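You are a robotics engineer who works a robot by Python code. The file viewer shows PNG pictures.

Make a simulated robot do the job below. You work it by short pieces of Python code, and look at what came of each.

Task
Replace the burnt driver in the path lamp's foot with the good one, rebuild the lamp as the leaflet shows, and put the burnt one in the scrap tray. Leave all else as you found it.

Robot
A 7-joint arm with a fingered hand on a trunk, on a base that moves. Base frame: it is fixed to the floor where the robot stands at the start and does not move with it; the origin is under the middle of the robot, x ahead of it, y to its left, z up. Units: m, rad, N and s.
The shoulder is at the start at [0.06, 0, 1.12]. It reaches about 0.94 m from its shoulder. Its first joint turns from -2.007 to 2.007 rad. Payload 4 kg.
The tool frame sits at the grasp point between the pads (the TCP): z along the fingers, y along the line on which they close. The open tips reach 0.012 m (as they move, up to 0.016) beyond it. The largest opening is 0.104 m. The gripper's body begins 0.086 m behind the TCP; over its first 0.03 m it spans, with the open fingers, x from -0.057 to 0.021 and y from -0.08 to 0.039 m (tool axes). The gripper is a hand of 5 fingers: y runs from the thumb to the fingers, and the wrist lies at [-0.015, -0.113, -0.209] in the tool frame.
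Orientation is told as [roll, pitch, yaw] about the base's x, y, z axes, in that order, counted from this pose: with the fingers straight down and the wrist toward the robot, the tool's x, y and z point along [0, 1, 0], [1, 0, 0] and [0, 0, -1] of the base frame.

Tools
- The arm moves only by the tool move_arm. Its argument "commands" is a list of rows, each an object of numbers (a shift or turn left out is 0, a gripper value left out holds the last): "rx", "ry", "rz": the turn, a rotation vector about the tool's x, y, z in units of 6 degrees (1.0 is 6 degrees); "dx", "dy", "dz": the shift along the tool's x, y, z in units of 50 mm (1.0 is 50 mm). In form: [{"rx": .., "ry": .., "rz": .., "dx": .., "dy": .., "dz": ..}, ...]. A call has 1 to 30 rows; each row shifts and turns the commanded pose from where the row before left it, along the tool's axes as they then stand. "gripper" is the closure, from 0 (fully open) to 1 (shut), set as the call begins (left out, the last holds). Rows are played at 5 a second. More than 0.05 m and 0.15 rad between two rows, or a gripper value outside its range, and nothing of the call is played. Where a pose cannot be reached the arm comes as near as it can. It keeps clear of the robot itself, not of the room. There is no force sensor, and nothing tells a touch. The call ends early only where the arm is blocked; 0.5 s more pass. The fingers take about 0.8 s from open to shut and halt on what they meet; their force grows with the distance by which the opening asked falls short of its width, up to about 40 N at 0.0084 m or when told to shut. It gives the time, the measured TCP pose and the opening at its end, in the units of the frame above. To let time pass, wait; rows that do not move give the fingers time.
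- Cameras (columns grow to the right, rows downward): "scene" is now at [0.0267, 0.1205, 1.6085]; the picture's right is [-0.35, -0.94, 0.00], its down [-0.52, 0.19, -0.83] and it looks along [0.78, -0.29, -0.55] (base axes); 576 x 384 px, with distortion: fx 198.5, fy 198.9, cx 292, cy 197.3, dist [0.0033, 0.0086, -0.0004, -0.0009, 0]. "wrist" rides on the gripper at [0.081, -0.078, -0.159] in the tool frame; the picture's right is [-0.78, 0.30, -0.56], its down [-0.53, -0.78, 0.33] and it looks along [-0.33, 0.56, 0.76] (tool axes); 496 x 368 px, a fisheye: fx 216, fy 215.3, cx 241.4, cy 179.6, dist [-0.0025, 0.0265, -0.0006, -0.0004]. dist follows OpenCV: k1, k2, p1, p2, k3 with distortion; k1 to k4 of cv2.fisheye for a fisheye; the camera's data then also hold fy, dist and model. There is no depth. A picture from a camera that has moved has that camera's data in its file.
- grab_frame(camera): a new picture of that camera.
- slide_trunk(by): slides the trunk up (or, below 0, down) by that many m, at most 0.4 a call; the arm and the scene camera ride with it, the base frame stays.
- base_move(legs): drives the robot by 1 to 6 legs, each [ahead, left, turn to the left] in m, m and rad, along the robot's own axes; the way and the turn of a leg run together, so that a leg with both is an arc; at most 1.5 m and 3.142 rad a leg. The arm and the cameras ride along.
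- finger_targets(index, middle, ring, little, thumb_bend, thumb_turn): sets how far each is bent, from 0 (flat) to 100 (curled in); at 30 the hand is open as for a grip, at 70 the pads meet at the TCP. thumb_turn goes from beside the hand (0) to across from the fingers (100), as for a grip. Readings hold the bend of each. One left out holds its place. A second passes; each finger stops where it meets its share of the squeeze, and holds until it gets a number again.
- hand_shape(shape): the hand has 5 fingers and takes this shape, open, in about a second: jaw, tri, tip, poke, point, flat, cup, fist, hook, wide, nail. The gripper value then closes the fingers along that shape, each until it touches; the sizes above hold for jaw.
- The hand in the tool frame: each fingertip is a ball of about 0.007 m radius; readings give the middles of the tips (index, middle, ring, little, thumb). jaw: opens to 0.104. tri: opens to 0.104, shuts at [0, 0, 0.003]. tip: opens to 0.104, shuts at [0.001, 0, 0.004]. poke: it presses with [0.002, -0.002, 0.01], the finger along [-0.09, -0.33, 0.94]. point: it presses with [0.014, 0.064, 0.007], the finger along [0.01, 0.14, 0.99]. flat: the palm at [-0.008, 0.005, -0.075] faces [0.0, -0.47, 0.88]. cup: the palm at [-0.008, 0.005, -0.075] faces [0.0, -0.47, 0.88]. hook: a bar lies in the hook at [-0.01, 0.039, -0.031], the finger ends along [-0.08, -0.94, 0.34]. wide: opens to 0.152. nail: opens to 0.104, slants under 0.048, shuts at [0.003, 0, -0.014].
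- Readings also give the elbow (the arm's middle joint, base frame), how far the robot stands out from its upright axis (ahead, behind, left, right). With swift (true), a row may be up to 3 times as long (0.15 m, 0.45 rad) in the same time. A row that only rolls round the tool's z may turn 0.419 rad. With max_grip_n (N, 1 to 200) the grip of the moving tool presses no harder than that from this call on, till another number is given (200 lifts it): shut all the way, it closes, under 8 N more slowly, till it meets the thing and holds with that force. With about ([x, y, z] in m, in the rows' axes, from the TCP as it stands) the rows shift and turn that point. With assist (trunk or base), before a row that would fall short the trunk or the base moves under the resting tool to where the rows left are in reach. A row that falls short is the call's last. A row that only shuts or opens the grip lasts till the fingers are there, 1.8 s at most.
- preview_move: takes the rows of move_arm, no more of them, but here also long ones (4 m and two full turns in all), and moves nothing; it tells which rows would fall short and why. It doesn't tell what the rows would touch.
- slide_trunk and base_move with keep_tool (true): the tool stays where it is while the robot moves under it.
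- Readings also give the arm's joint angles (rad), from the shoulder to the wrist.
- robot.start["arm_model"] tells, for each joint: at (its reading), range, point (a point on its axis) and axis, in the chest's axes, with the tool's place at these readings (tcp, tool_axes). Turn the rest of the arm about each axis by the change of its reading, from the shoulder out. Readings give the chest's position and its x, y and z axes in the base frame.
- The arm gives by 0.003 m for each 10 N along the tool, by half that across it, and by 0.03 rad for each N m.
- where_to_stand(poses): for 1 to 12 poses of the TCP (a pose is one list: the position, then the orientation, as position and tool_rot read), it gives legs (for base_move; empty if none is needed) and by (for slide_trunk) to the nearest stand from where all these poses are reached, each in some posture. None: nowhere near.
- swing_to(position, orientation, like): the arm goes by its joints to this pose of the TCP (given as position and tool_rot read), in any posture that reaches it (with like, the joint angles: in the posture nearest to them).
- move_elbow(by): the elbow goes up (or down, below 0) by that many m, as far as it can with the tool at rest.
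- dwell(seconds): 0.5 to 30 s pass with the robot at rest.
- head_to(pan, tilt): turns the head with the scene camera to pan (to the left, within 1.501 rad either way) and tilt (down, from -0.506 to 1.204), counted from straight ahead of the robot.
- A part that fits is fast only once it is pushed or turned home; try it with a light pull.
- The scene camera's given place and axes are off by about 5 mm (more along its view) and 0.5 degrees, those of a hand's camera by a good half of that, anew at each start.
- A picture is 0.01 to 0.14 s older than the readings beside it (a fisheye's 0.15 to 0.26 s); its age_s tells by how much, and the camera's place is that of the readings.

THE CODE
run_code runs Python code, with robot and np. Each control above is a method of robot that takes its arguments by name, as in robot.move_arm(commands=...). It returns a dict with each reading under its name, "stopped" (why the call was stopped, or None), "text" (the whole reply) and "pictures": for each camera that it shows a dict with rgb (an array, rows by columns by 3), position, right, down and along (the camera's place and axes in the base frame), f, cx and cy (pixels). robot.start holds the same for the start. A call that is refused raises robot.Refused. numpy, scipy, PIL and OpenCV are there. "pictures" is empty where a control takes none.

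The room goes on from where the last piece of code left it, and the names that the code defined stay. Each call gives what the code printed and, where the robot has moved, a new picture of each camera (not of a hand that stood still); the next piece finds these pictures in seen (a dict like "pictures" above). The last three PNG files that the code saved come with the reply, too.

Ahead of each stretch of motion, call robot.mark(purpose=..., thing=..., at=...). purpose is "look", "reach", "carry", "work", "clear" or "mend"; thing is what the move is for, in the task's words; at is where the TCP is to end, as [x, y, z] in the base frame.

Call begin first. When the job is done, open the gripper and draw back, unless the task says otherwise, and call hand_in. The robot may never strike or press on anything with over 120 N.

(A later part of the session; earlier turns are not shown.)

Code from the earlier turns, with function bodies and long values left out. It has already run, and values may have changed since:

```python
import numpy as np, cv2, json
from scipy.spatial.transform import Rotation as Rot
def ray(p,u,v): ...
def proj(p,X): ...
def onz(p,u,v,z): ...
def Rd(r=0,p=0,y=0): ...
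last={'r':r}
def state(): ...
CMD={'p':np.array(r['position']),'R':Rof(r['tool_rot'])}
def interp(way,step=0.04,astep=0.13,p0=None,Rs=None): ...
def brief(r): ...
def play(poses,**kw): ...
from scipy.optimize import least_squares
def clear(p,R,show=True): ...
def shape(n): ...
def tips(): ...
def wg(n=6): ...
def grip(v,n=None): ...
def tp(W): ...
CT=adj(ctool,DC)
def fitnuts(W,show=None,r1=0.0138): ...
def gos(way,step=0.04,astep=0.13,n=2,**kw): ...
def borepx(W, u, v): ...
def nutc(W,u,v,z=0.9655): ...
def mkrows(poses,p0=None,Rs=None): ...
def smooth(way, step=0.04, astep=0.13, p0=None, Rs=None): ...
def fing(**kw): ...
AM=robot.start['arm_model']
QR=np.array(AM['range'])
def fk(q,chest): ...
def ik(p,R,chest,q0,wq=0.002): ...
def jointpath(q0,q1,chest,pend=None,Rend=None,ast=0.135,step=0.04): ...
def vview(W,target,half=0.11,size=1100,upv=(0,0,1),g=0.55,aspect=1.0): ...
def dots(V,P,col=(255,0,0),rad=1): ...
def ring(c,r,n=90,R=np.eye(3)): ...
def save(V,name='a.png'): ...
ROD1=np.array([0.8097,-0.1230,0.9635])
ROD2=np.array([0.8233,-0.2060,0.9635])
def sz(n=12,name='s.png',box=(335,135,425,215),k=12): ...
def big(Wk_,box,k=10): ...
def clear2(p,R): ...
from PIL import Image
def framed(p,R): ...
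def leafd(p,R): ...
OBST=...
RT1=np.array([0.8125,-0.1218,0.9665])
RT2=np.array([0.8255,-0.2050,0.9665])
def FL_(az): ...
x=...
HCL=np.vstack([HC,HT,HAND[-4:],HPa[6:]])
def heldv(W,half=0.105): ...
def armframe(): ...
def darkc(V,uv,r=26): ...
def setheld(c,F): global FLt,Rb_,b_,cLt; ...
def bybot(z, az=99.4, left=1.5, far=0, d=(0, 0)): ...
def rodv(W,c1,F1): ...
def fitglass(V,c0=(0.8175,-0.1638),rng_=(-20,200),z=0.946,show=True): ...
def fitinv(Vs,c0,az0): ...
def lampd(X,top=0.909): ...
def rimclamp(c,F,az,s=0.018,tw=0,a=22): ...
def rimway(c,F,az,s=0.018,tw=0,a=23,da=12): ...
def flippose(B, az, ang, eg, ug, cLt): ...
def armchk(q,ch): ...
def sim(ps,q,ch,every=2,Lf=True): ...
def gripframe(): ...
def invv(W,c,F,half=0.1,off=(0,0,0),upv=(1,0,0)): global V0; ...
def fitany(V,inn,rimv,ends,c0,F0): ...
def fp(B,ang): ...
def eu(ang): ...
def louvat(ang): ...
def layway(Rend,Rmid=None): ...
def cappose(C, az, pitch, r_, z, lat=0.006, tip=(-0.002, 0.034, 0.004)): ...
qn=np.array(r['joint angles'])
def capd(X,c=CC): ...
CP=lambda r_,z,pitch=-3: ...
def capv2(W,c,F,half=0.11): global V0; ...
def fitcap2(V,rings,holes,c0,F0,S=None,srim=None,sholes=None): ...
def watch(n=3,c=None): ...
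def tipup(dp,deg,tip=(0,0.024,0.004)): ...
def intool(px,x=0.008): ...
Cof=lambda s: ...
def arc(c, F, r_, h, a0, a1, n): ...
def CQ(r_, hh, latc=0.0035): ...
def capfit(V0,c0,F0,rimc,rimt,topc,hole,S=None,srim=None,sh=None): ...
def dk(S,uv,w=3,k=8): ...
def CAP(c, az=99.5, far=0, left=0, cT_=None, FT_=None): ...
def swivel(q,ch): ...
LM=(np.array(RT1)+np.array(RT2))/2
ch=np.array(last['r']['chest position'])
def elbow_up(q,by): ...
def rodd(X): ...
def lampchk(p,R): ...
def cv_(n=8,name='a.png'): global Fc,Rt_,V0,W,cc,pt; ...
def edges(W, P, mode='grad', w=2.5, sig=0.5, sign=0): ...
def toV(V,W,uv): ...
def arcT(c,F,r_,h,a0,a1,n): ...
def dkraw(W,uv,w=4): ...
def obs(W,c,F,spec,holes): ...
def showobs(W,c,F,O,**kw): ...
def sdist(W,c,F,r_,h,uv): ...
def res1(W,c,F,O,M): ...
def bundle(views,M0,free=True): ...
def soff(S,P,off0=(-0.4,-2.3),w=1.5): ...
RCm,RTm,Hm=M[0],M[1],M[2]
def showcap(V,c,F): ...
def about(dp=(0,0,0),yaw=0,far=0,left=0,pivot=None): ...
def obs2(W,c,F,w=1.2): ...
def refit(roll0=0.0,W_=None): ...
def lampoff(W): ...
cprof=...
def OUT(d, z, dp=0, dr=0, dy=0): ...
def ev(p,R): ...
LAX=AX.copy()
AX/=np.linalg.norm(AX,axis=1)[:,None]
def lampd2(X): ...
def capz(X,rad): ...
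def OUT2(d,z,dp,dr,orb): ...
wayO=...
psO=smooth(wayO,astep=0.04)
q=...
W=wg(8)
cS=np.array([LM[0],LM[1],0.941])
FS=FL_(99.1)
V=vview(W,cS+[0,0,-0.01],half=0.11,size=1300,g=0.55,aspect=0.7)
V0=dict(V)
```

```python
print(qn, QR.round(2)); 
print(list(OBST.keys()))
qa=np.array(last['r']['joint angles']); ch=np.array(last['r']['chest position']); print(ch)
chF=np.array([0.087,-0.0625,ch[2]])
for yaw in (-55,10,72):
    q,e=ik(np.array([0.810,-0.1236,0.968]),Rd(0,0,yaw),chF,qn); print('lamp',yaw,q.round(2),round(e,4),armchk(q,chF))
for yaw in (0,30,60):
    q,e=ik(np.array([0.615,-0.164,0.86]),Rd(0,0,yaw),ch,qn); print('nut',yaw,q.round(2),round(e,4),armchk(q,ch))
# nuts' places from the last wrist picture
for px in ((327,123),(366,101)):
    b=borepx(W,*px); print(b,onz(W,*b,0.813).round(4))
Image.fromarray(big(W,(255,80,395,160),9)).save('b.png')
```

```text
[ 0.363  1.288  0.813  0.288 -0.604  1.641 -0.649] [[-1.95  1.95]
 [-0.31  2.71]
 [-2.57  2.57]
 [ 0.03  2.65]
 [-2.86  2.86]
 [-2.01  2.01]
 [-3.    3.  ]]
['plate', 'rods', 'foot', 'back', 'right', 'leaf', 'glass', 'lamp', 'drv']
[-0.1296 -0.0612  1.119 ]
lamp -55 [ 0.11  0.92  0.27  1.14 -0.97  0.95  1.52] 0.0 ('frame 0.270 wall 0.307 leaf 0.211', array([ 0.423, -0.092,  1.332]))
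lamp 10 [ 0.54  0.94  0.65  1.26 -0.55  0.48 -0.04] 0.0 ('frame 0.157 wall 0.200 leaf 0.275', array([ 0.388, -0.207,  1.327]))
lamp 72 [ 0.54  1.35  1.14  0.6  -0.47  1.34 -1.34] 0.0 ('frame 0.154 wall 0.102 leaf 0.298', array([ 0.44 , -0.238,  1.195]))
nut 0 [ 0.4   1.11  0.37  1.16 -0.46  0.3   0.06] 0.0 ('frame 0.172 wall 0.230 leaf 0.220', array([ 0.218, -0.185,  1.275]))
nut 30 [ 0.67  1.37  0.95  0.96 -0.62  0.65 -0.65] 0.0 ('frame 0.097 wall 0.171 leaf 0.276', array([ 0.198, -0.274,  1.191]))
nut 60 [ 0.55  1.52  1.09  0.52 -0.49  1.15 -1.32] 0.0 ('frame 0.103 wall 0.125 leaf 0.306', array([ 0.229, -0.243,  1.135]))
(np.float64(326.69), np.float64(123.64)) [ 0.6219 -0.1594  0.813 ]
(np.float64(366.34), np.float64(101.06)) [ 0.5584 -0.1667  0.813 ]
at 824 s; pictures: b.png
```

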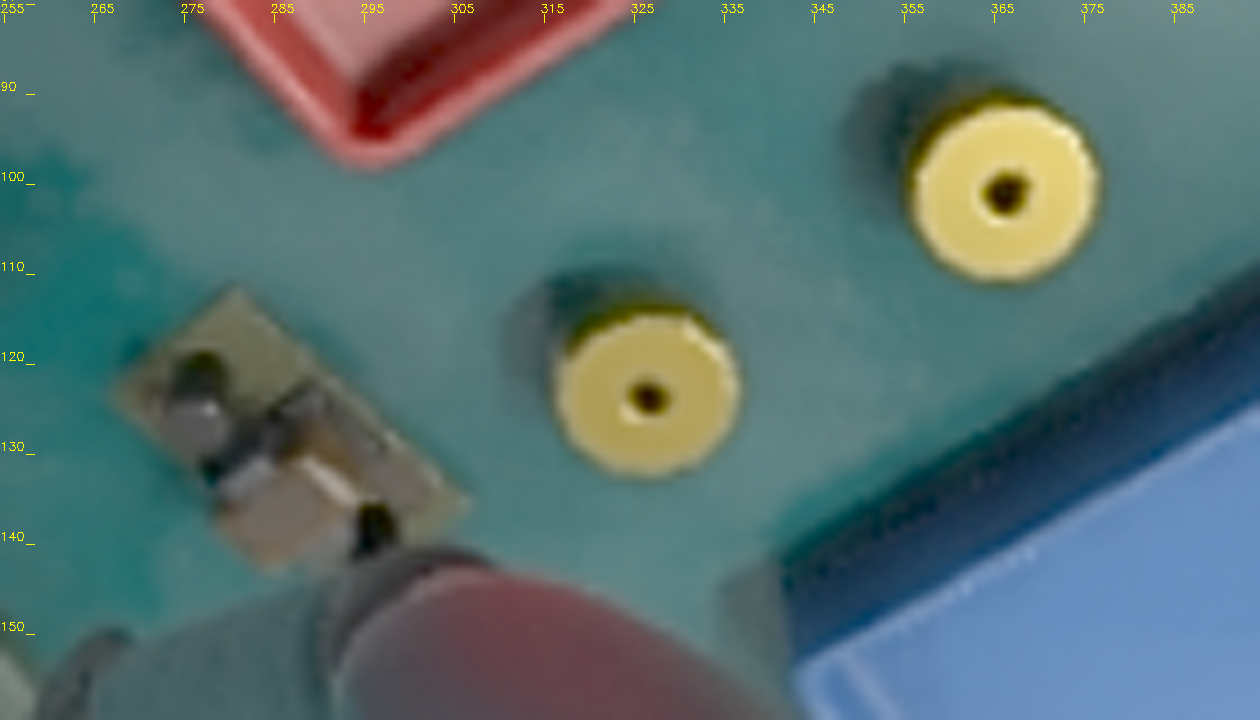

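```python
def capfull(X):
    r_=np.linalg.norm(X[:,:2]-LAX[:2],axis=1); return np.hypot(np.maximum(r_-0.086,0),np.maximum(X[:,2]-0.966,0))
def evpath(qa,qb,ch,n=21,show=True):
    rows=[]
    for t in np.linspace(0,1,n):
        q=qa+(qb-qa)*t; p,R,_=fk(q,ch); X=p+HCL[:,:3]@R.T
        rows.append(np.r_[p,leafd(p,R),framed(p,R),clear2(p,R)[1],(capfull(X)-HCL[:,3]).min(),(X[:,2]-HCL[:,3]).min(),float(armchk(q,ch)[0].split()[1]),float(armchk(q,ch)[0].split()[5])])
    rows=np.array(rows)
    if show: print(rows[::2].round(3))
    print('min leaf, frame, wall, lamp, z, armframe, armleaf',rows[:,3:].min(0).round(3))
for yaw,z in ((0,0.89),(15,0.89)):
    qb,e=ik(np.array([0.612,-0.163,z]),Rd(0,0,yaw),ch,np.array([0.5,1.1,0.55,1.15,-0.5,0.4,0.0])); print(yaw,qb.round(2),e)
    evpath(qa,qb,ch)
```

```text
0 [ 0.44  1.06  0.43  1.18 -0.52  0.35  0.1 ] 2.350729770845087e-06
[[ 0.697 -0.206  0.978  0.219  0.165  0.043  0.034  0.934  0.11   0.282]
 [ 0.694 -0.19   0.973  0.213  0.169  0.054  0.032  0.93   0.116  0.274]
 [ 0.689 -0.176  0.966  0.207  0.173  0.073  0.03   0.927  0.123  0.267]
 [ 0.682 -0.163  0.958  0.202  0.177  0.098  0.031  0.925  0.129  0.26 ]
 [ 0.672 -0.152  0.948  0.197  0.18   0.127  0.035  0.918  0.135  0.254]
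 [ 0.662 -0.145  0.936  0.193  0.183  0.133  0.042  0.91   0.141  0.248]
 [ 0.651 -0.142  0.925  0.186  0.186  0.132  0.049  0.902  0.147  0.242]
 [ 0.639 -0.142  0.914  0.154  0.189  0.129  0.052  0.895  0.153  0.237]
 [ 0.629 -0.146  0.904  0.125  0.191  0.131  0.057  0.888  0.159  0.232]
 [ 0.619 -0.153  0.896  0.104  0.193  0.137  0.063  0.883  0.164  0.228]
 [ 0.612 -0.163  0.89   0.092  0.195  0.146  0.07   0.879  0.17   0.224]]
min leaf, frame, wall, lamp, z, armframe, armleaf [0.092 0.165 0.043 0.03  0.879 0.11  0.224]
15 [ 0.6   1.17  0.71  1.11 -0.53  0.47 -0.3 ] 3.6152098819540156e-06
[[ 0.697 -0.206  0.978  0.219  0.165  0.043  0.034  0.934  0.11   0.282]
 [ 0.694 -0.191  0.975  0.216  0.167  0.051  0.031  0.932  0.112  0.279]
 [ 0.689 -0.176  0.97   0.213  0.168  0.068  0.029  0.93   0.113  0.276]
 [ 0.68  -0.163  0.962  0.211  0.17   0.092  0.031  0.929  0.115  0.273]
 [ 0.67  -0.153  0.952  0.206  0.171  0.122  0.036  0.923  0.117  0.27 ]
 [ 0.659 -0.146  0.941  0.191  0.173  0.131  0.043  0.915  0.119  0.267]
 [ 0.647 -0.143  0.929  0.183  0.174  0.127  0.048  0.907  0.121  0.264]
 [ 0.635 -0.143  0.918  0.159  0.176  0.127  0.051  0.899  0.122  0.261]
 [ 0.625 -0.147  0.907  0.132  0.177  0.133  0.057  0.892  0.124  0.258]
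 [ 0.617 -0.154  0.897  0.116  0.179  0.143  0.065  0.885  0.126  0.255]
 [ 0.612 -0.163  0.89   0.111  0.181  0.152  0.07   0.879  0.128  0.252]]
min leaf, frame, wall, lamp, z, armframe, armleaf [0.111 0.165 0.043 0.029 0.879 0.11  0.252]
at 824 s; pictures: none, as the robot has not moved
```

```python
pN=np.array([0.617,-0.163,0.875]); RN=Rd(0,0,15)
qb,e=ik(pN,RN,ch,np.array([0.6,1.17,0.71,1.11,-0.53,0.47,-0.3]))
jp=jointpath(qa,qb,ch,pN,RN,ast=0.14); n=len(jp)
ps=[(p+np.array([-0.014,0,0])*np.sin(np.pi*min(1,(i+1)/n*1.25)),R) for i,(p,R) in enumerate(jp)]
print(n,robot.preview_move(commands=mkrows(ps))['text'][:200], min((capfull(p+HCL[:,:3]@R.T)-HCL[:,3]).min() for p,R in ps))
robot.mark(purpose='reach',thing='first thumb nut',at=[0.617,-0.163,0.8118])
play(ps); print(armframe())
shape('tri')
wg(2); W=wg(6); pt,Rt_=tp(W)
Image.fromarray(cv2.resize((255*(W['rgb']/255.)**0.6).astype(np.uint8),None,fx=2.4,fy=2.4,interpolation=cv2.INTER_CUBIC)).save('a.png')
for X_ in ((0.617,-0.163),(0.555,-0.169)):
    b=borepx(W,*proj(W,[X_[0],X_[1],0.813])[0]); print(b,onz(W,*b,0.813).round(4))
```

```text
23 every row is in reach
fingertips at the last pose, as now bent (base frame): [[0.649, -0.148, 0.87], [0.654, -0.164, 0.87], [0.658, -0.181, 0.874], [0.667, -0.193, 0.886], [0.591, -0.169, 0.871]] 0.034107923652104744
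t 829.3 pos [0.6177, -0.1631, 0.8734] rpy [-0.1  0.1 15.1] open 0.0465 stopped None
   q [0.742, 1.405, 1.169, 1.079, -1.22, 0.66, -0.009] elbow [0.186, -0.2905, 1.1777] bend [49.0, 49.0, 50.0, 47.0, 55.0, 100.0]
   err mm [ 0.7 -0.1 -1.6] deg [-0.13  0.03  0.13]
(np.float64(0.096), np.float64(0.198))
tri 0.0987 [30.0, 30.0, 94.0, 95.0, 33.0, 97.0] [[0.0089, 0.0589, 0.0032], [-0.0086, 0.0588, 0.0034], [-0.0254, -0.0077, -0.0529], [-0.0362, -0.0087, -0.0589], [0.0, -0.0588, 0.0017]]
true [ 0.6154 -0.1623  0.8738] [ 0.05  0.11 15.11] minus cmd [-1.6  0.7 -1.2]
(np.float64(211.29), np.float64(224.75)) [ 0.6203 -0.1615  0.813 ]
(np.float64(182.21), np.float64(272.23)) [ 0.557  -0.1686  0.813 ]
at 830 s; pictures: scene, wrist, a.png
```

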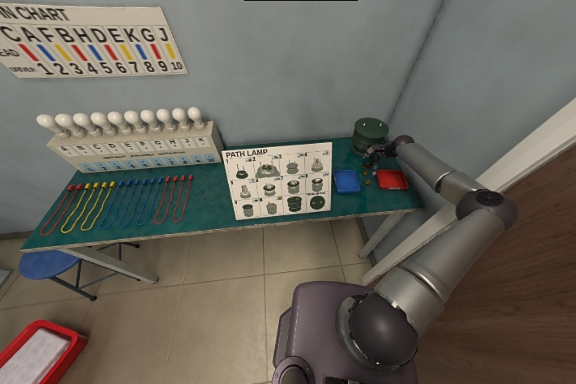

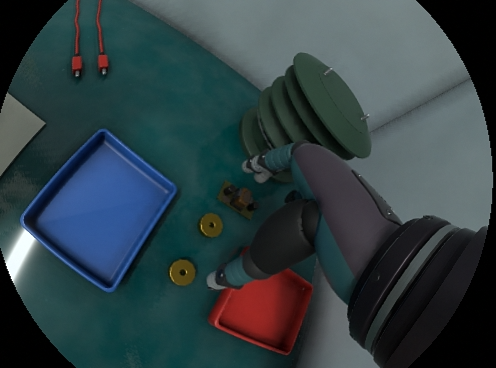

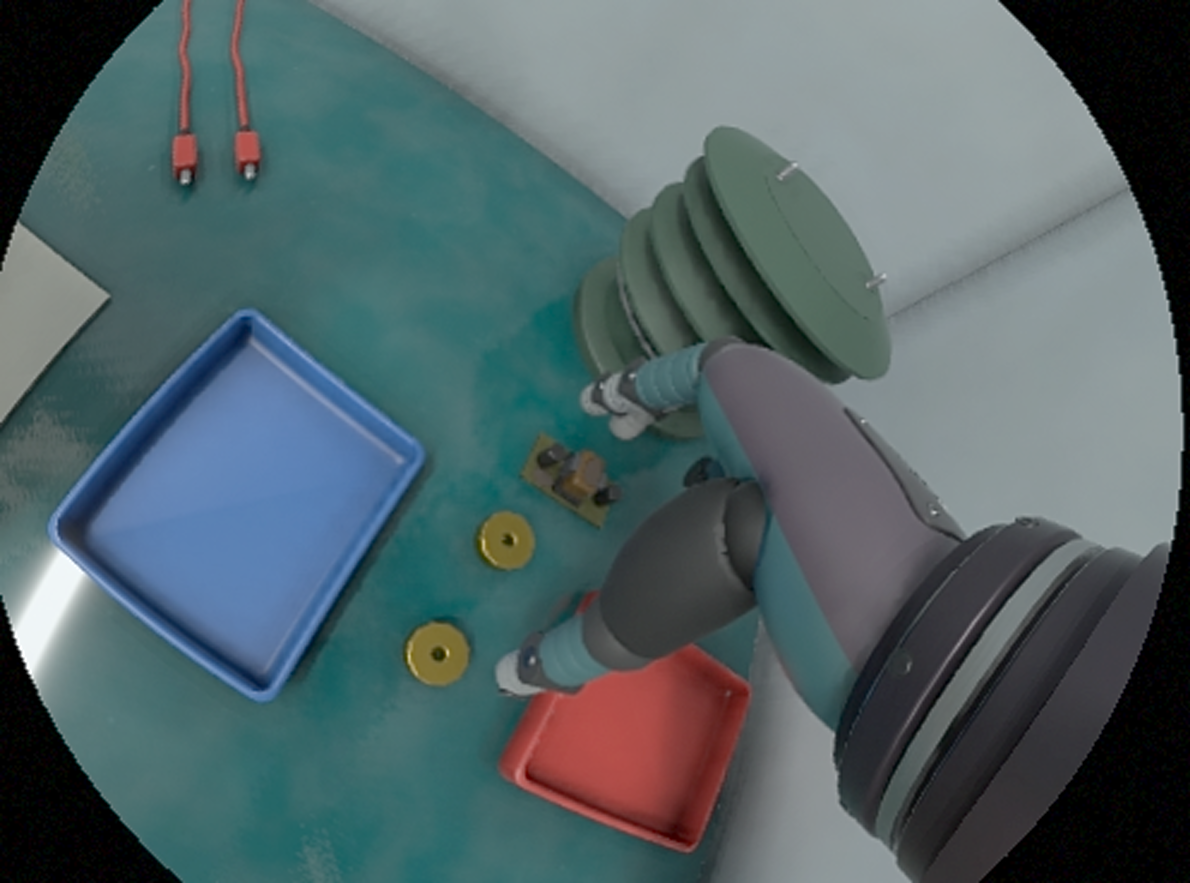

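```python
print('held nut in tool',onz(CT,239,218,-0.002).round(4),onz(CT,240.6,218,-0.002).round(4))
print('rods px',proj(W,[[ROD1[0],ROD1[1],0.965],[ROD2[0],ROD2[1],0.965]]),proj(W,[RT1,RT2]))
V=vview(W,[0.8165,-0.164,0.955],half=0.07,size=1100,g=0.6,aspect=0.5); dots(V,[[ROD1[0],ROD1[1],0.965],[ROD2[0],ROD2[1],0.965],[ROD1[0],ROD1[1],0.9525],[ROD2[0],ROD2[1],0.9525]],(255,0,0),2); save(V)
c_,r_=nutc(W,211.3,224.75,0.813); print(c_,r_); print(nutc(W,182.2,272.2,0.813))
V=vview(W,[0.6203,-0.1615,0.808],half=0.03,size=700,g=0.6); dots(V,ring([0.6203,-0.1615,0.813],0.0138,40)); dots(V,ring([0.6203,-0.1615,0.80],0.0138,40),(0,255,0)); save(V,'b.png')
```

```text
held nut in tool [ 0.001  -0.0004 -0.002 ] [-0.0005  0.0004 -0.002 ]
rods px [[333.45452903  68.55711257]
 [369.96749604 115.00895681]] [[334.01901475  66.81366219]
 [370.46575138 113.38691168]]
[ 0.62047736 -0.16144589  0.813     ] 0.014028512284754168
(array([ 0.55715017, -0.16852975,  0.813     ]), np.float64(0.013891502054131796))
at 830 s; pictures: a.png, b.png
```

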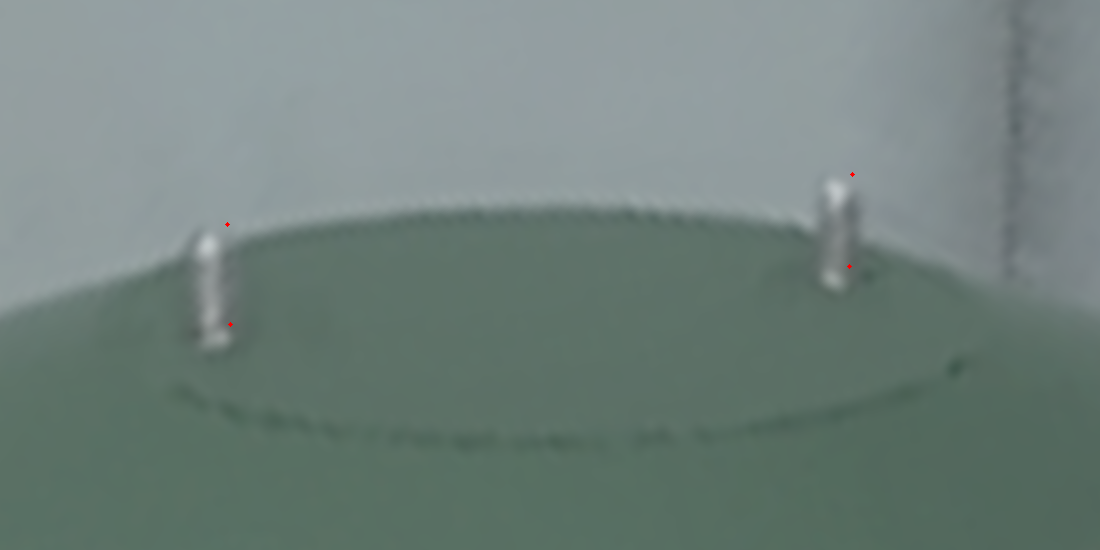

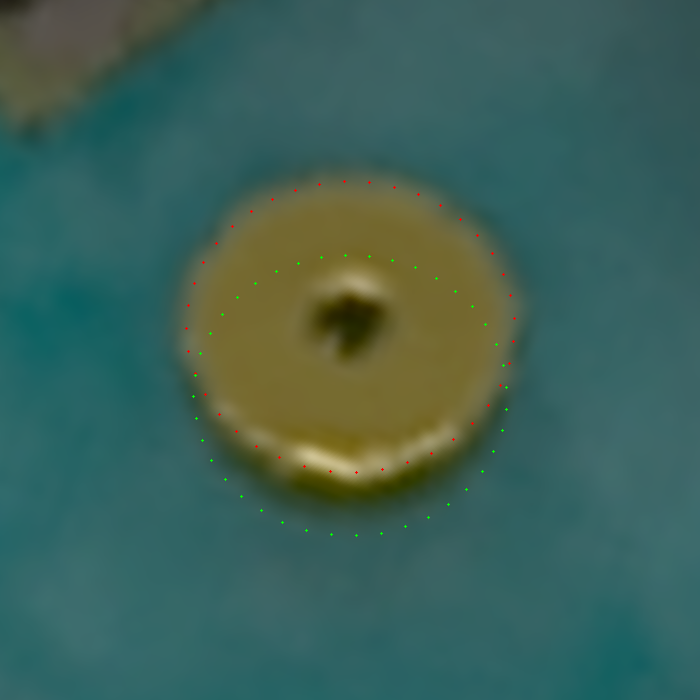

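```python
G=np.array([0.6215,-0.1622,0.8126])
robot.mark(purpose='reach',thing='first thumb nut',at=list(G))
ps=smooth([(G+[0,0,0.022],RN,0.02),(G,RN,0.008)]); play(ps+[ps[-1]],gripper=0.55,max_grip_n=12)
wg(2); Wa_=wg(3); tp(Wa_); b=borepx(Wa_,239,218); print(b,onz(CT,*b,-0.001).round(4))
grip(1.0,12)
wg(2); W=wg(4); pt,Rt_=tp(W); b=borepx(W,239,218); print(b,onz(CT,*b,-0.001).round(4))
Image.fromarray(np.hstack([big(w,(205,185,275,255),9) for w in (Wa_,W)])).save('b.png')
```

```text
t 832.1 pos [0.6226, -0.1609, 0.8121] rpy [-0.1  0.1 15.1] open 0.0467 stopped None
   q [0.696, 1.503, 1.107, 1.011, -1.229, 0.574, -0.037] elbow [0.1979, -0.2836, 1.1439] bend [52.0, 52.0, 95.0, 96.0, 52.0, 100.0]
   err mm [ 1.1  1.3 -0.5] deg [-0.13  0.03  0.13]
true [ 0.6221 -0.161   0.8105] [-0.02  0.12 15.17] minus cmd [ 0.6  1.2 -2.1]
(np.float64(240.14), np.float64(219.44)) [-0.0011 -0.0006 -0.001 ]
t 833.0 pos [0.6224, -0.1608, 0.8124] rpy [-0.1  0.2 15.1] open 0.028 stopped None
   q [0.696, 1.503, 1.107, 1.009, -1.229, 0.578, -0.037] elbow [0.1979, -0.2836, 1.1439] bend [60.0, 60.0, 95.0, 96.0, 58.0, 100.0]
tips [[0.0093, 0.0192, 0.0034], [-0.0087, 0.0195, 0.0036], [-0.026, -0.007, -0.0545], [-0.0366, -0.0078, -0.062], [0.0004, -0.0238, 0.0029]] open 0.028
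true [ 0.6219 -0.1598  0.8119] [ 0.05  0.16 15.17] minus cmd [ 0.4  2.4 -0.7]
(np.float64(240.19), np.float64(219.6)) [-0.0012 -0.0007 -0.001 ]
at 833 s; pictures: scene, wrist, b.png
```

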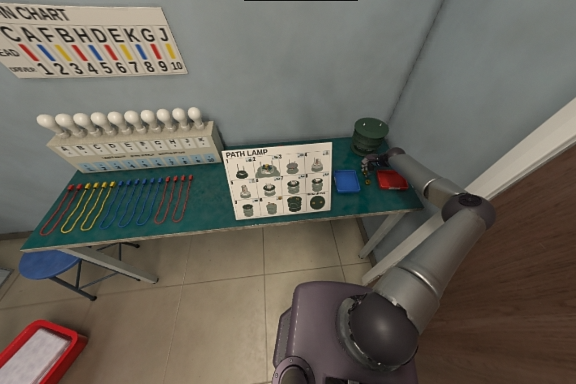

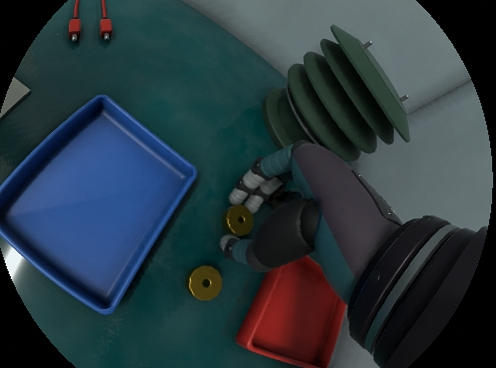

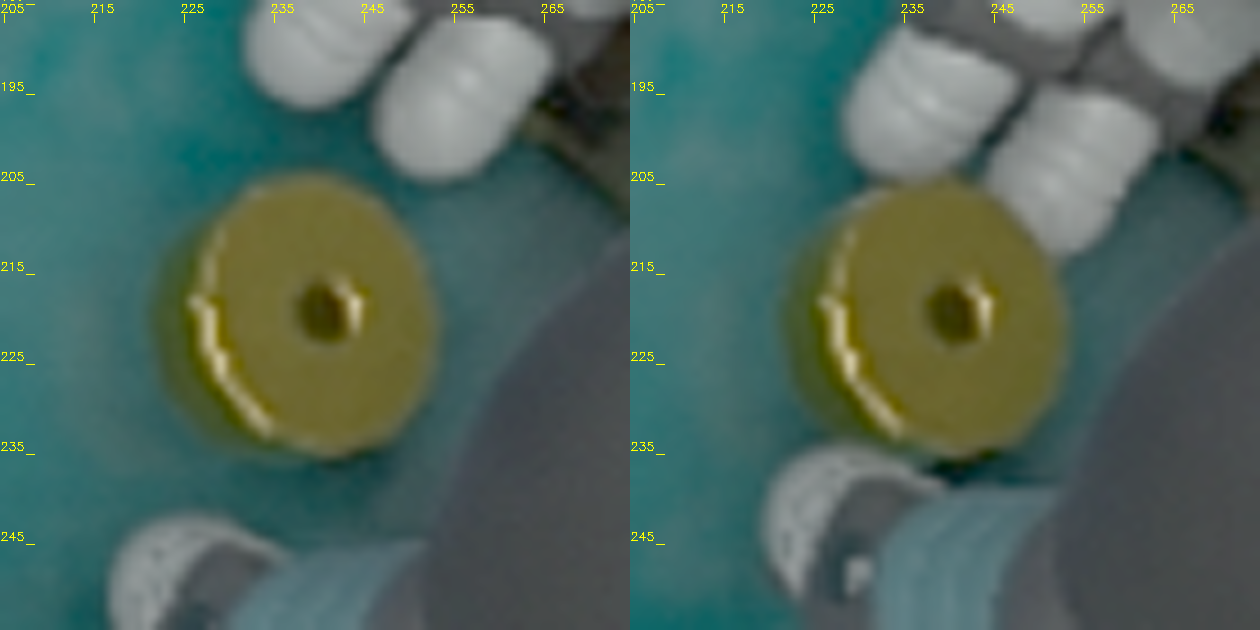

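```python
qa=np.array(last['r']['joint angles']); ch=np.array(last['r']['chest position'])
for yaw in (15,0,-15):
    way=[(G+[0,0,0.012],RN,0.006),(G+[-0.008,0.01,0.07],Rd(0,0,(15+yaw)/2),0.035),(np.array([0.585,-0.125,1.005]),Rd(0,0,yaw),0.04)]
    ps=smooth(way); q=qa.copy()
    for p,R in ps: q,e=ik(p,R,ch,q)
    print(yaw,q.round(2),swivel(q,ch),[armchk(q,ch+[d,0,0])[0] for d in (0,0.06,0.11,0.16,0.217)],min(leafd(p,R) for p,R in ps),min(leafd(ps[-1][0]+[d,0,0],ps[-1][1]) for d in np.arange(0,0.22,0.02)))
```

```text
15 [ 0.79  1.14  1.24  1.25 -1.13  0.78  0.12] (61, [0.166, 0.136, 0.109, 0.096]) ['frame 0.120 wall 0.213 leaf 0.256', 'frame 0.100 wall 0.198 leaf 0.253', 'frame 0.084 wall 0.186 leaf 0.262', 'frame 0.071 wall 0.173 leaf 0.279', 'frame 0.077 wall 0.159 leaf 0.300'] 0.095 0.105
0 [ 0.72  1.02  1.09  1.31 -1.22  0.73  0.53] (50, [0.185, 0.147, 0.117, 0.103]) ['frame 0.147 wall 0.240 leaf 0.233', 'frame 0.125 wall 0.225 leaf 0.229', 'frame 0.111 wall 0.213 leaf 0.237', 'frame 0.098 wall 0.200 leaf 0.255', 'frame 0.102 wall 0.186 leaf 0.279'] 0.076 0.088
-15 [ 0.62  0.95  0.95  1.32 -1.3   0.78  0.91] (42, [0.203, 0.158, 0.126, 0.109]) ['frame 0.174 wall 0.269 leaf 0.210', 'frame 0.153 wall 0.254 leaf 0.206', 'frame 0.140 wall 0.242 leaf 0.215', 'frame 0.128 wall 0.229 leaf 0.235', 'frame 0.134 wall 0.215 leaf 0.261'] 0.063 0.076
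at 833 s; pictures: none, as the robot has not moved
```

```python
robot.mark(purpose='carry',thing='first thumb nut',at=[0.810,-0.1236,0.969])
way=[(G+[0,0,0.012],RN,0.006),(G+[-0.008,0.01,0.07],Rd(0,0,7),0.035),(np.array([0.585,-0.125,1.005]),Rd(0,0,-4),0.04)]
ps=smooth(way); play(ps); tips()
q=np.array(last['r']['joint angles']); ch=np.array(last['r']['chest position']); cl=[float(armchk(q,ch+[d,0,0])[0].split()[1]) for d in np.arange(0,0.23,0.02)]; print(cl,last['r']['elbow'],fk(q,ch)[2][3].round(3))
wg(2); W=wg(4); b=borepx(W,239,218); print(b)
if min(cl)>0.085 and last['r']['opening']>0.02:
    r=robot.base_move(legs=[[0.217,0.0,0.0]]); last['r']=r; print(r['stopped'],r['robot x, y, heading'],r['position'],np.degrees(r['tool_rot']).round(1),r['chest position'],r['opening'])
    CMD['p'],CMD['R']=state()
    wg(2); W=wg(8); pt,Rt_=tp(W); print(borepx(W,239,218))
    Image.fromarray(big(W,(150,150,320,300),7)).save('b.png')
```

```text
t 835.3 pos [0.5874, -0.1243, 1.0044] rpy [ 0.1 -0.1 -4.1] open 0.0204 stopped None
   q [0.71, 1.012, 1.075, 1.314, -1.267, 0.747, 0.648] elbow [0.1523, -0.2516, 1.3041] bend [63.0, 64.0, 100.0, 100.0, 61.0, 100.0]
   err mm [ 2.4  0.7 -0.6] deg [ 0.11 -0.12 -0.13]
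tips [[0.009, 0.0157, 0.0038], [-0.0093, 0.016, 0.0029], [-0.0257, -0.0056, -0.0651], [-0.0374, -0.0047, -0.0709], [-0.0005, -0.019, 0.0034]] open 0.0204
[0.15, 0.143, 0.136, 0.129, 0.122, 0.116, 0.111, 0.106, 0.101, 0.099, 0.101, 0.107] [0.1523, -0.2516, 1.3041] [ 0.155 -0.255  1.305]
(np.float64(240.99), np.float64(218.65))
None [0.0868, -0.0598, 0.004] [0.8035, -0.1237, 1.0033] [ 0.1 -0.1 -4. ] [0.0878, -0.0599, 1.1176] 0.0204
true [ 0.8022 -0.1237  1.0035] [ 0.13 -0.19 -4.1 ] minus cmd [-1.3 -0.   0.2]
(np.float64(241.06), np.float64(218.75))
at 837 s; pictures: scene, wrist, b.png
```

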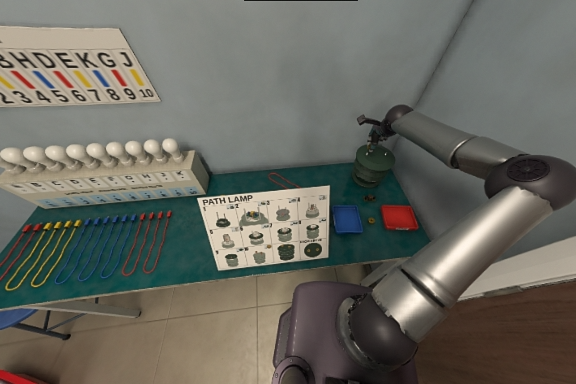

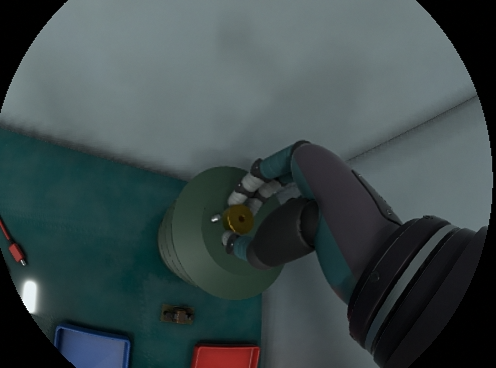

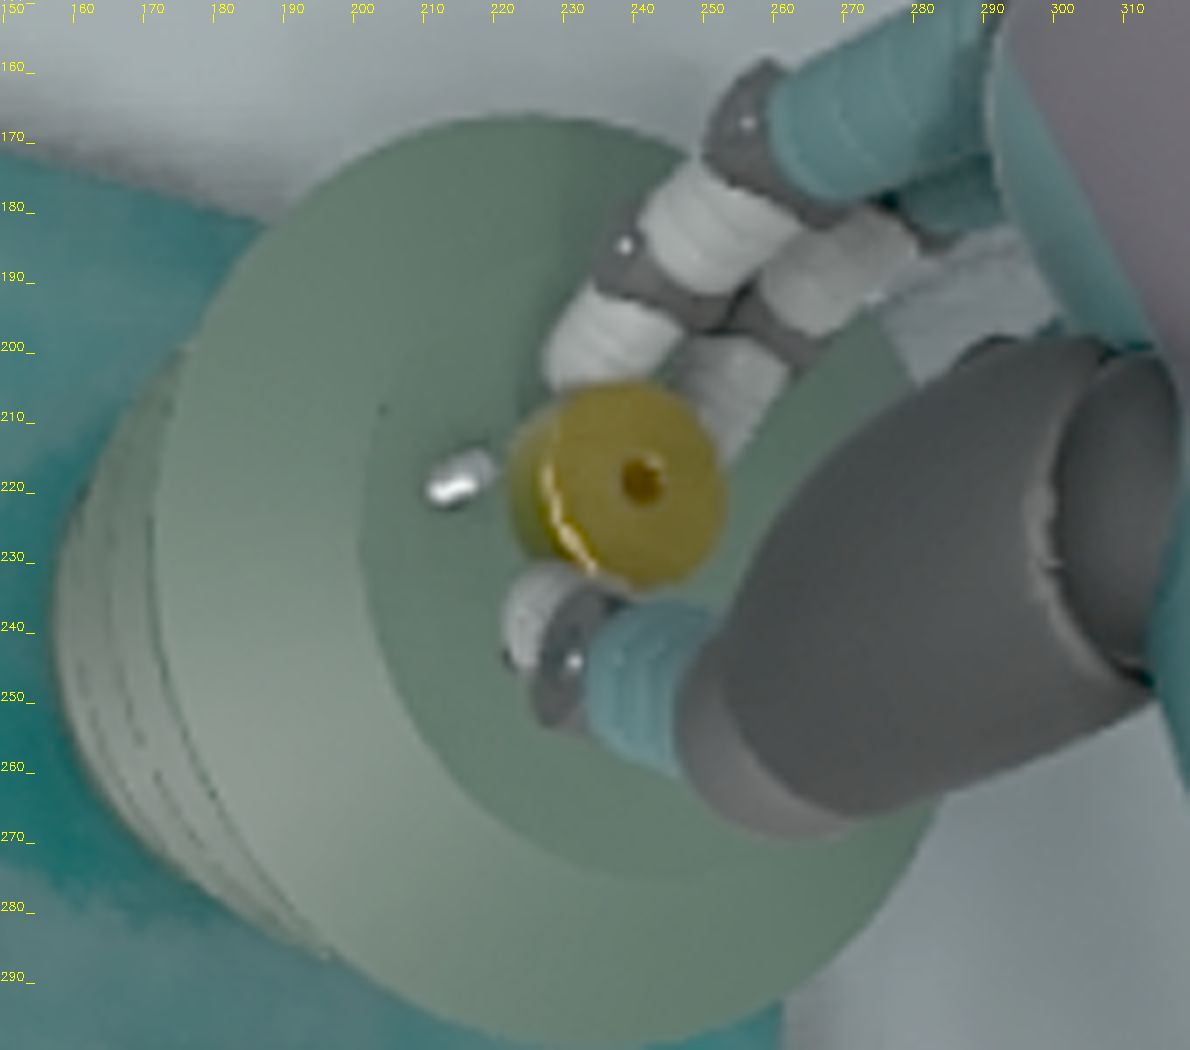

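```python
Wn1=W; x=fitnuts(W); print('rod from cap',x[:2]+[-0.0068,0.0415],x[:2]-[-0.0068,0.0415])
V=vview(W,[0.8097,-0.123,0.96],half=0.016,size=700,g=0.6); dots(V,[[ROD1[0],ROD1[1],z] for z in (0.9525,0.965)],(255,0,0),2); dots(V,ring([ROD1[0],ROD1[1],0.9525],0.0035,20),(255,255,0)); Vr=V
ct,rt_=nutc(W,241,218.7,pt[2]+0.001); print('nut top centre in tool',(Rt_.T@(ct-pt)).round(4),rt_)
V=vview(W,pt,half=0.025,size=700,g=0.6); dots(V,ring(ct,0.0139,40)); dots(V,ring(ct-[0,0,0.008],0.0139,40),(0,255,0)); dots(V,[ct],(255,255,0),2); save([Vr,V])
```

```text
Traceback (most recent call last):
  File "code443", line 1, in <module>
    Wn1=W; x=fitnuts(W); print('rod from cap',x[:2]+[-0.0068,0.0415],x[:2]-[-0.0068,0.0415])
             ~~~~~~~^^^
  File "code28", line 8, in fitnuts
    rimp=edgepts(W,(LC[0],LC[1],0.9395),0.086,120,3.5); topp=edgepts(W,(LC[0],LC[1],0.9525),0.0584,90,3.5,minc=1.2)
  File "code300", line 5, in edgepts
    for a in np.radians(angs):
             ~~~~~~~~~~^^^^^^
TypeError: 'numpy.float64' object is not iterable
at 837 s; pictures: none, as the robot has not moved
```

```python
ZTOP=0.9525
def capfit3(W,show=False):
    c=np.array([0.8165,-0.1645,ZTOP-Hm]); I=np.eye(3)
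    for it in range(2):
        O=[]
        for r_,h in ((RCm,0.001),(RTm,Hm)):
            Pp=arcT(c,I,r_,h,0,357,120); uv,q=edges(W,Pp,'grad',w=3.0 if it==0 else 1.5)
            # keep points whose inner side is cap green
            inn=proj(W,arcT(c,I,r_-0.005,h+0.002*(r_>0.07),0,357,120)); a=W['rgb'].astype(float); col=a[np.clip(inn[:,1].round().astype(int),0,367),np.clip(inn[:,0].round().astype(int),0,495)]
            ok=(col[:,1]>col[:,0]*1.12)&(col[:,1]>col[:,2]*1.08)&(q>(1.5 if r_>0.07 else 0.6)); O.append((r_,h,uv[ok]))
        so=least_squares(lambda x:np.concatenate([sdist(W,x,I,r_,h,uv) for r_,h,uv in O if len(uv)]),c,x_scale=0.001,loss='cauchy',f_scale=0.25); c=so.x
    if show: print('cap',c.round(4),'top z %.4f'%(c[2]+Hm),(np.abs(so.fun)<0.4).sum(),'/',len(so.fun))
    return c
RODD=np.array([-0.00664,0.04147,0])
cL=capfit3(W,True); print('rods from cap',(cL+RODD).round(4),(cL-RODD).round(4))
V=vview(W,[0.8097,-0.123,0.96],half=0.016,size=700,g=0.6); dots(V,[[ROD1[0],ROD1[1],z] for z in (0.9525,0.965)],(255,0,0),2); dots(V,ring([ROD1[0],ROD1[1],0.9525],0.0035,20),(255,255,0)); Vr=V
ct,rt_=nutc(W,241,218.7,pt[2]+0.001); print('nut top centre in tool',(Rt_.T@(ct-pt)).round(4),rt_)
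V=vview(W,pt,half=0.025,size=700,g=0.6); dots(V,ring(ct,0.0139,40)); dots(V,ring(ct-[0,0,0.008],0.0139,40),(0,255,0)); dots(V,[ct],(255,255,0),2); save([Vr,V])
```

```text
cap [ 0.8176 -0.1628  0.9388] top z 0.9522 99 / 137
rods from cap [ 0.811  -0.1213  0.9388] [ 0.8242 -0.2042  0.9388]
nut top centre in tool [-0.0023 -0.0001 -0.001 ] 0.01438973780128617
at 837 s; pictures: a.png
```

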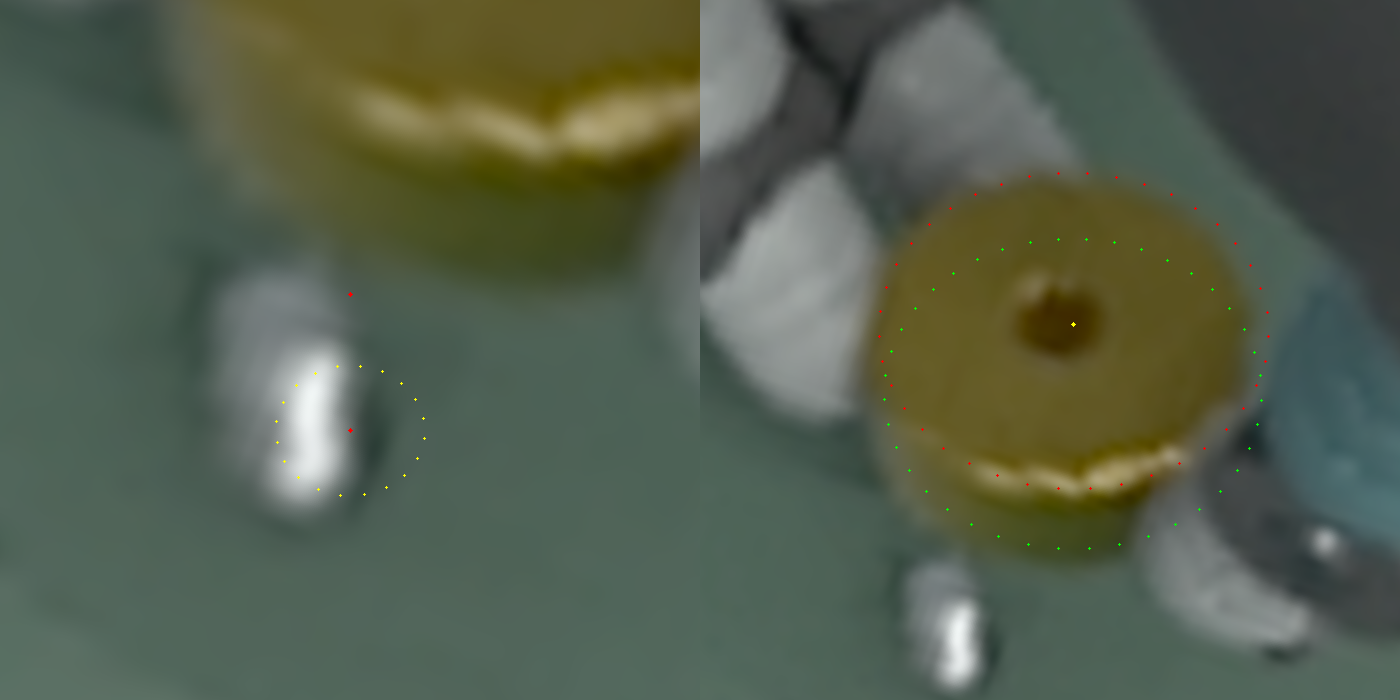

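```python
qa=np.array(last['r']['joint angles']); ch=np.array(last['r']['chest position'])
nutT=np.array([-0.0009,-0.0003,0.0])
R1n=np.array([0.8115,-0.1207,0])
def NP(C,z,yaw,d=(0,0,0)): R=Rd(0,0,yaw); return np.array([C[0],C[1],z])-R@nutT+np.array(d),R
way=[NP(R1n+[0.0005,-0.0005,0],0.998,68)]
ps=interp(way,astep=0.145); q=qa.copy()
for p,R in ps: q,e=ik(p,R,ch,q)
print(q.round(2),armchk(q,ch),clear(*ps[-1]),robot.preview_move(commands=mkrows(ps+[NP(R1n,0.964,70)]))['text'][:60])
q2=q.copy()
for y in range(60,-60,-10): q2,e=ik(*NP(R1n,0.966,y),ch,q2); print(y,q2.round(2),armchk(q2,ch)[0])
```

```text
clear back 0.035 (5) right 0.063 (7) table 0.183
[ 0.59  1.43  1.57  0.64 -0.9   1.4  -1.14] ('frame 0.141 wall 0.109 leaf 0.298', array([ 0.436, -0.252,  1.168])) 0.03497213551665983 every row is in reach
fingertips at the last pose, as now be
60 [ 0.66  1.46  1.53  0.8  -0.93  1.23 -0.99] frame 0.116 wall 0.118 leaf 0.310
50 [ 0.72  1.43  1.49  0.93 -0.97  1.09 -0.77] frame 0.097 wall 0.131 leaf 0.317
40 [ 0.76  1.38  1.43  1.04 -1.02  0.97 -0.53] frame 0.084 wall 0.143 leaf 0.313
30 [ 0.78  1.32  1.35  1.13 -1.08  0.86 -0.28] frame 0.079 wall 0.144 leaf 0.304
20 [ 0.77  1.25  1.26  1.2  -1.15  0.77  0.  ] frame 0.081 wall 0.151 leaf 0.292
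10 [ 0.74  1.17  1.16  1.26 -1.23  0.71  0.29] frame 0.092 wall 0.164 leaf 0.278
0 [ 0.69  1.1   1.07  1.29 -1.31  0.7   0.59] frame 0.109 wall 0.181 leaf 0.263
-10 [ 0.63  1.05  0.99  1.31 -1.38  0.73  0.86] frame 0.128 wall 0.199 leaf 0.250
-20 [ 0.57  1.02  0.92  1.3  -1.42  0.8   1.09] frame 0.148 wall 0.215 leaf 0.238
-30 [ 0.5   1.01  0.87  1.28 -1.44  0.89  1.27] frame 0.167 wall 0.230 leaf 0.229
-40 [ 0.44  1.01  0.83  1.23 -1.43  1.    1.43] frame 0.186 wall 0.244 leaf 0.223
-50 [ 0.38  1.03  0.8   1.17 -1.41  1.11  1.56] frame 0.204 wall 0.257 leaf 0.218
at 837 s; pictures: scene, wrist
```

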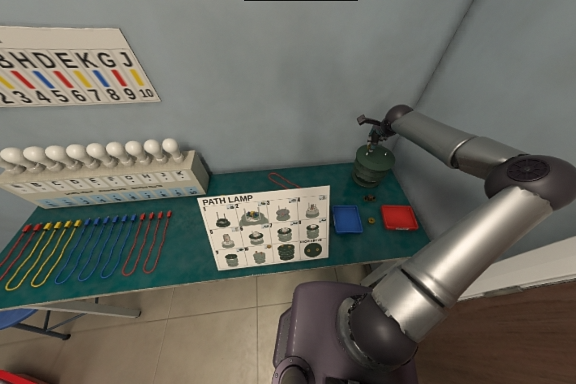

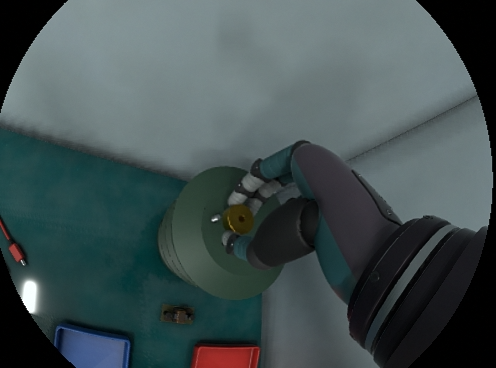

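```python
def jac(q,ch):
    p,R,pts=fk(q,ch); J=np.zeros((6,7))
    for i in range(7):
        d=np.zeros(7); d[i]=1e-5; p2,R2,_=fk(q+d,ch); J[:3,i]=(p2-p)/1e-5; J[3:,i]=Rot.from_matrix(R2@R.T).as_rotvec()/1e-5
    return J
def elbow_up(q,by,ch):
    p,R,pts=fk(q,ch); z0=pts[3][2]; q=q.copy()
    for it in range(400):
        nv=np.linalg.svd(jac(q,ch))[2][-1]; dz=fk(q+nv*1e-3,ch)[2][3][2]-fk(q,ch)[2][3][2]
        if abs(dz)<2e-6: break
        q,e=ik(p,R,ch,q+0.02*nv*np.sign(dz*by))
        if abs(fk(q,ch)[2][3][2]-z0)>=abs(by): break
    return q
R2n=np.array([0.8247,-0.2037,0])
for by in (0.04,0.06,0.075):
    q=elbow_up(qa,by,ch); print('by',by,q.round(2),swivel(q,ch)[0])
    for C,ys in ((R1n,[10,20,30,40,50,60,70,50,30,10,-10,-30,-55]),(R2n,[-60,-40,-20,-10,0,10,20,30,38])):
        out=[]
        for y in ys:
            q,e=ik(*NP(C,0.966,y),ch,q); s=armchk(q,ch)[0].split(); out.append((float(s[1]),float(s[3]),float(s[5])))
        print('   ',np.min(out,0),q.round(2))
```

```text
by 0.04 [ 0.58  0.87  0.76  1.31 -0.93  0.59  0.52] 32
    [0.093 0.107 0.209] [ 0.11  0.93  0.29  1.13 -0.99  0.96  1.52]
    [0.079 0.067 0.243] [ 0.75  1.33  1.24  0.83 -0.74  1.   -0.78]
by 0.06 [ 0.43  0.79  0.5   1.31 -0.6   0.5   0.33] 20
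    [0.109 0.107 0.198] [-0.13  0.91 -0.16  1.13 -0.57  0.82  1.35]
    [0.098 0.067 0.224] [ 0.71  1.24  1.    0.83 -0.45  0.95 -0.88]
by 0.075 [ 0.16  0.74  0.04  1.31  0.04  0.44 -0.09] 1
    [0.159 0.107 0.171] [-0.41  1.03 -0.74  1.13  0.1   0.76  0.99]
    [0.149 0.067 0.184] [ 0.56  1.11  0.52  0.83  0.12  0.91 -1.12]
at 837 s; pictures: none, as the robot has not moved
```

```python
r=robot.move_elbow(by=0.07); last['r']=r; brief(r)
qa=np.array(r['joint angles']); ch=np.array(r['chest position']); print(swivel(qa,ch)[0])
ps=interp([NP(R1n+[0.0005,-0.0005,0],0.998,68)],astep=0.145); q=qa.copy(); m=[]
for p,R in ps: q,e=ik(p,R,ch,q); m.append(float(armchk(q,ch)[0].split()[1]))
print(min(m))
if min(m)>0.095:
    play(ps+[ps[-1]]); print(armframe())
    wg(2); W=wg(8); pt,Rt_=tp(W); cL2=capfit3(W,True); print(borepx(W,240,218))
    Xr=cL2+RODD+[0.0005,0.0006,0]
    V=vview(W,[Xr[0],Xr[1],0.96],half=0.016,size=700,g=0.6); dots(V,[[Xr[0],Xr[1],z] for z in (0.9525,0.965)],(255,0,0),2); dots(V,ring([Xr[0],Xr[1],0.9525],0.0035,20),(255,255,0)); Vr2=V
    V=vview(W,pt,half=0.025,size=700,g=0.6); ct=pt+Rt_@(nutT+[0,0,-0.002]); dots(V,ring(ct,0.0139,40)); dots(V,ring(ct-[0,0,0.009],0.0139,40),(0,255,0)); dots(V,[ct],(255,255,0),2); save([Vr2,V]); print('rod',Xr.round(4),'nut',ct.round(4))
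```

```text
t 839.1 pos [0.8034, -0.124, 1.0037] rpy [ 0.1 -0.2 -4.1] open 0.0203 stopped None
   q [0.377, 0.773, 0.398, 1.316, -0.473, 0.473, 0.251] elbow [0.3725, -0.149, 1.3706] bend [63.0, 64.0, 100.0, 100.0, 61.0, 100.0]
16
0.117
t 842.2 pos [0.8111, -0.1219, 0.9987] rpy [-0.1 -0.1 67.9] open 0.0208 stopped None
   q [0.559, 1.265, 1.07, 0.658, -0.377, 1.299, -1.274] elbow [0.4296, -0.2368, 1.2238] bend [63.0, 65.0, 100.0, 100.0, 61.0, 100.0]
   err mm [-0.2 -1.3  0.7] deg [ 0.01 -0.13 -0.1 ]
(np.float64(0.15), np.float64(0.106))
true [ 0.8096 -0.1216  0.9983] [-1.200e-01 -6.000e-02  6.788e+01] minus cmd [-1.7 -1.   0.3]
cap [ 0.8164 -0.165   0.9401] top z 0.9534 136 / 176
(np.float64(240.17), np.float64(218.38))
rod [ 0.8103 -0.1229  0.9401] nut [ 0.8103 -0.1222  1.0003]
at 842 s; pictures: scene, wrist, a.png
```

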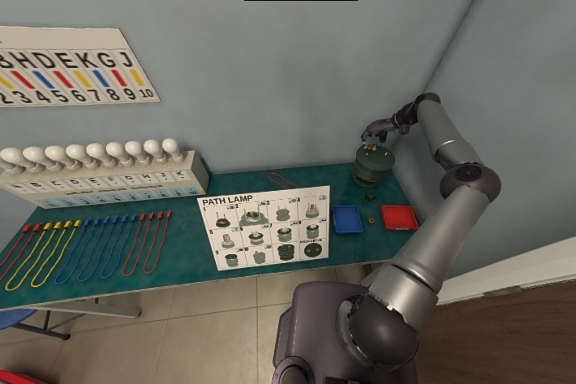

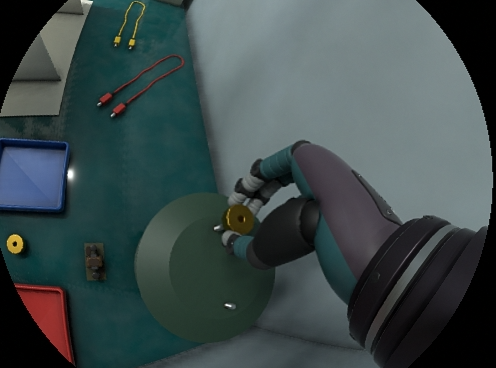

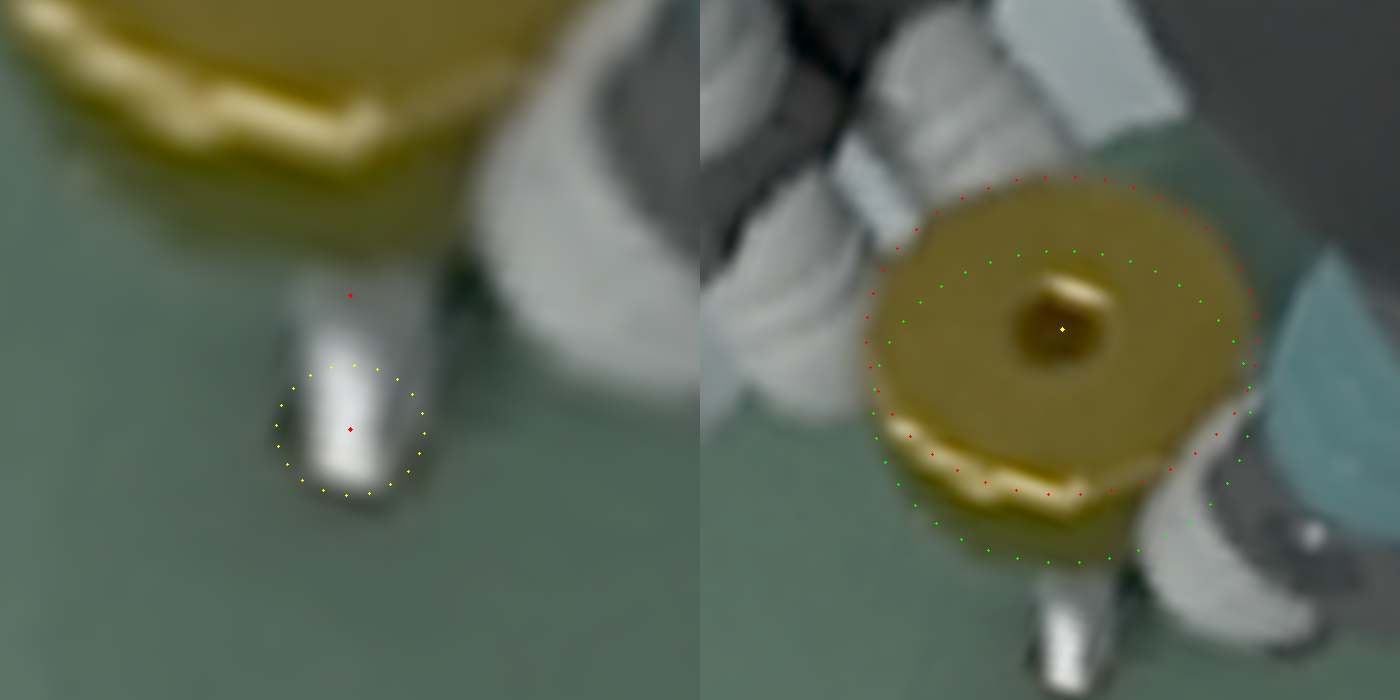

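```python
ROFF={1:RODD+[0.0008,0.0,0],2:-RODD+[0.0008,0.0,0]}
def nv_(k=1,n=6,name='a.png'):
    global W,pt,Rt_,cL2
    wg(2); W=wg(n); pt,Rt_=tp(W); cL2=capfit3(W,True); b=borepx(W,240,218); Xr=cL2+ROFF[k]
    o,d=ray(W,*b); s=((Xr-o)[:2]@d[:2])/(d[:2]@d[:2]); Xb=o+s*d; ct=pt+Rt_@(nutT+[0,0,-0.002])
    print('bore px',b,'hand axis - rod mm',((ct-Xr)[:2]*1000).round(1),'| if on the rod: top over cap %.1f mm, side off'%((Xb[2]-cL2[2]-Hm)*1000),((Xb-Xr)[:2]*1000).round(1),'| TCP over cap %.1f'%((pt[2]-cL2[2]-Hm)*1000))
    V=vview(W,pt+[0,0,-0.004],half=0.03,size=800,g=0.6); dots(V,ring(ct,0.0139,40)); dots(V,ring(ct-[0,0,0.009],0.0139,40),(0,255,0)); dots(V,[ct],(255,255,0),2); save(V,name); return V
p_=CMD['p']+[0.0002,-0.0014,0]; p_[2]=0.9795
gos([(p_,None,0.008)],n=2); V=nv_(1)
```

```text
t 843.4 pos [0.8108, -0.1223, 0.981] rpy [ 0.  -0.1 67.9] open 0.0208 stopped None
   q [0.564, 1.286, 1.063, 0.675, -0.379, 1.269, -1.288] elbow [0.4297, -0.2392, 1.216] bend [63.0, 65.0, 100.0, 100.0, 61.0, 100.0]
   err mm [-0.7 -0.3  1.5] deg [ 0.05 -0.02 -0.1 ]
true [ 0.8083 -0.1233  0.9794] [-5.000e-02 -2.000e-02  6.781e+01] minus cmd [-3.1 -1.3 -0.1]
cap [ 0.815  -0.1653  0.9391] top z 0.9524 140 / 172
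bore px (np.float64(240.2), np.float64(218.46)) hand axis - rod mm [-0.1  0. ] | if on the rod: top over cap 28.5 mm, side off [-0.2  0.5] | TCP over cap 27.0
at 843 s; pictures: scene, wrist, a.png
```

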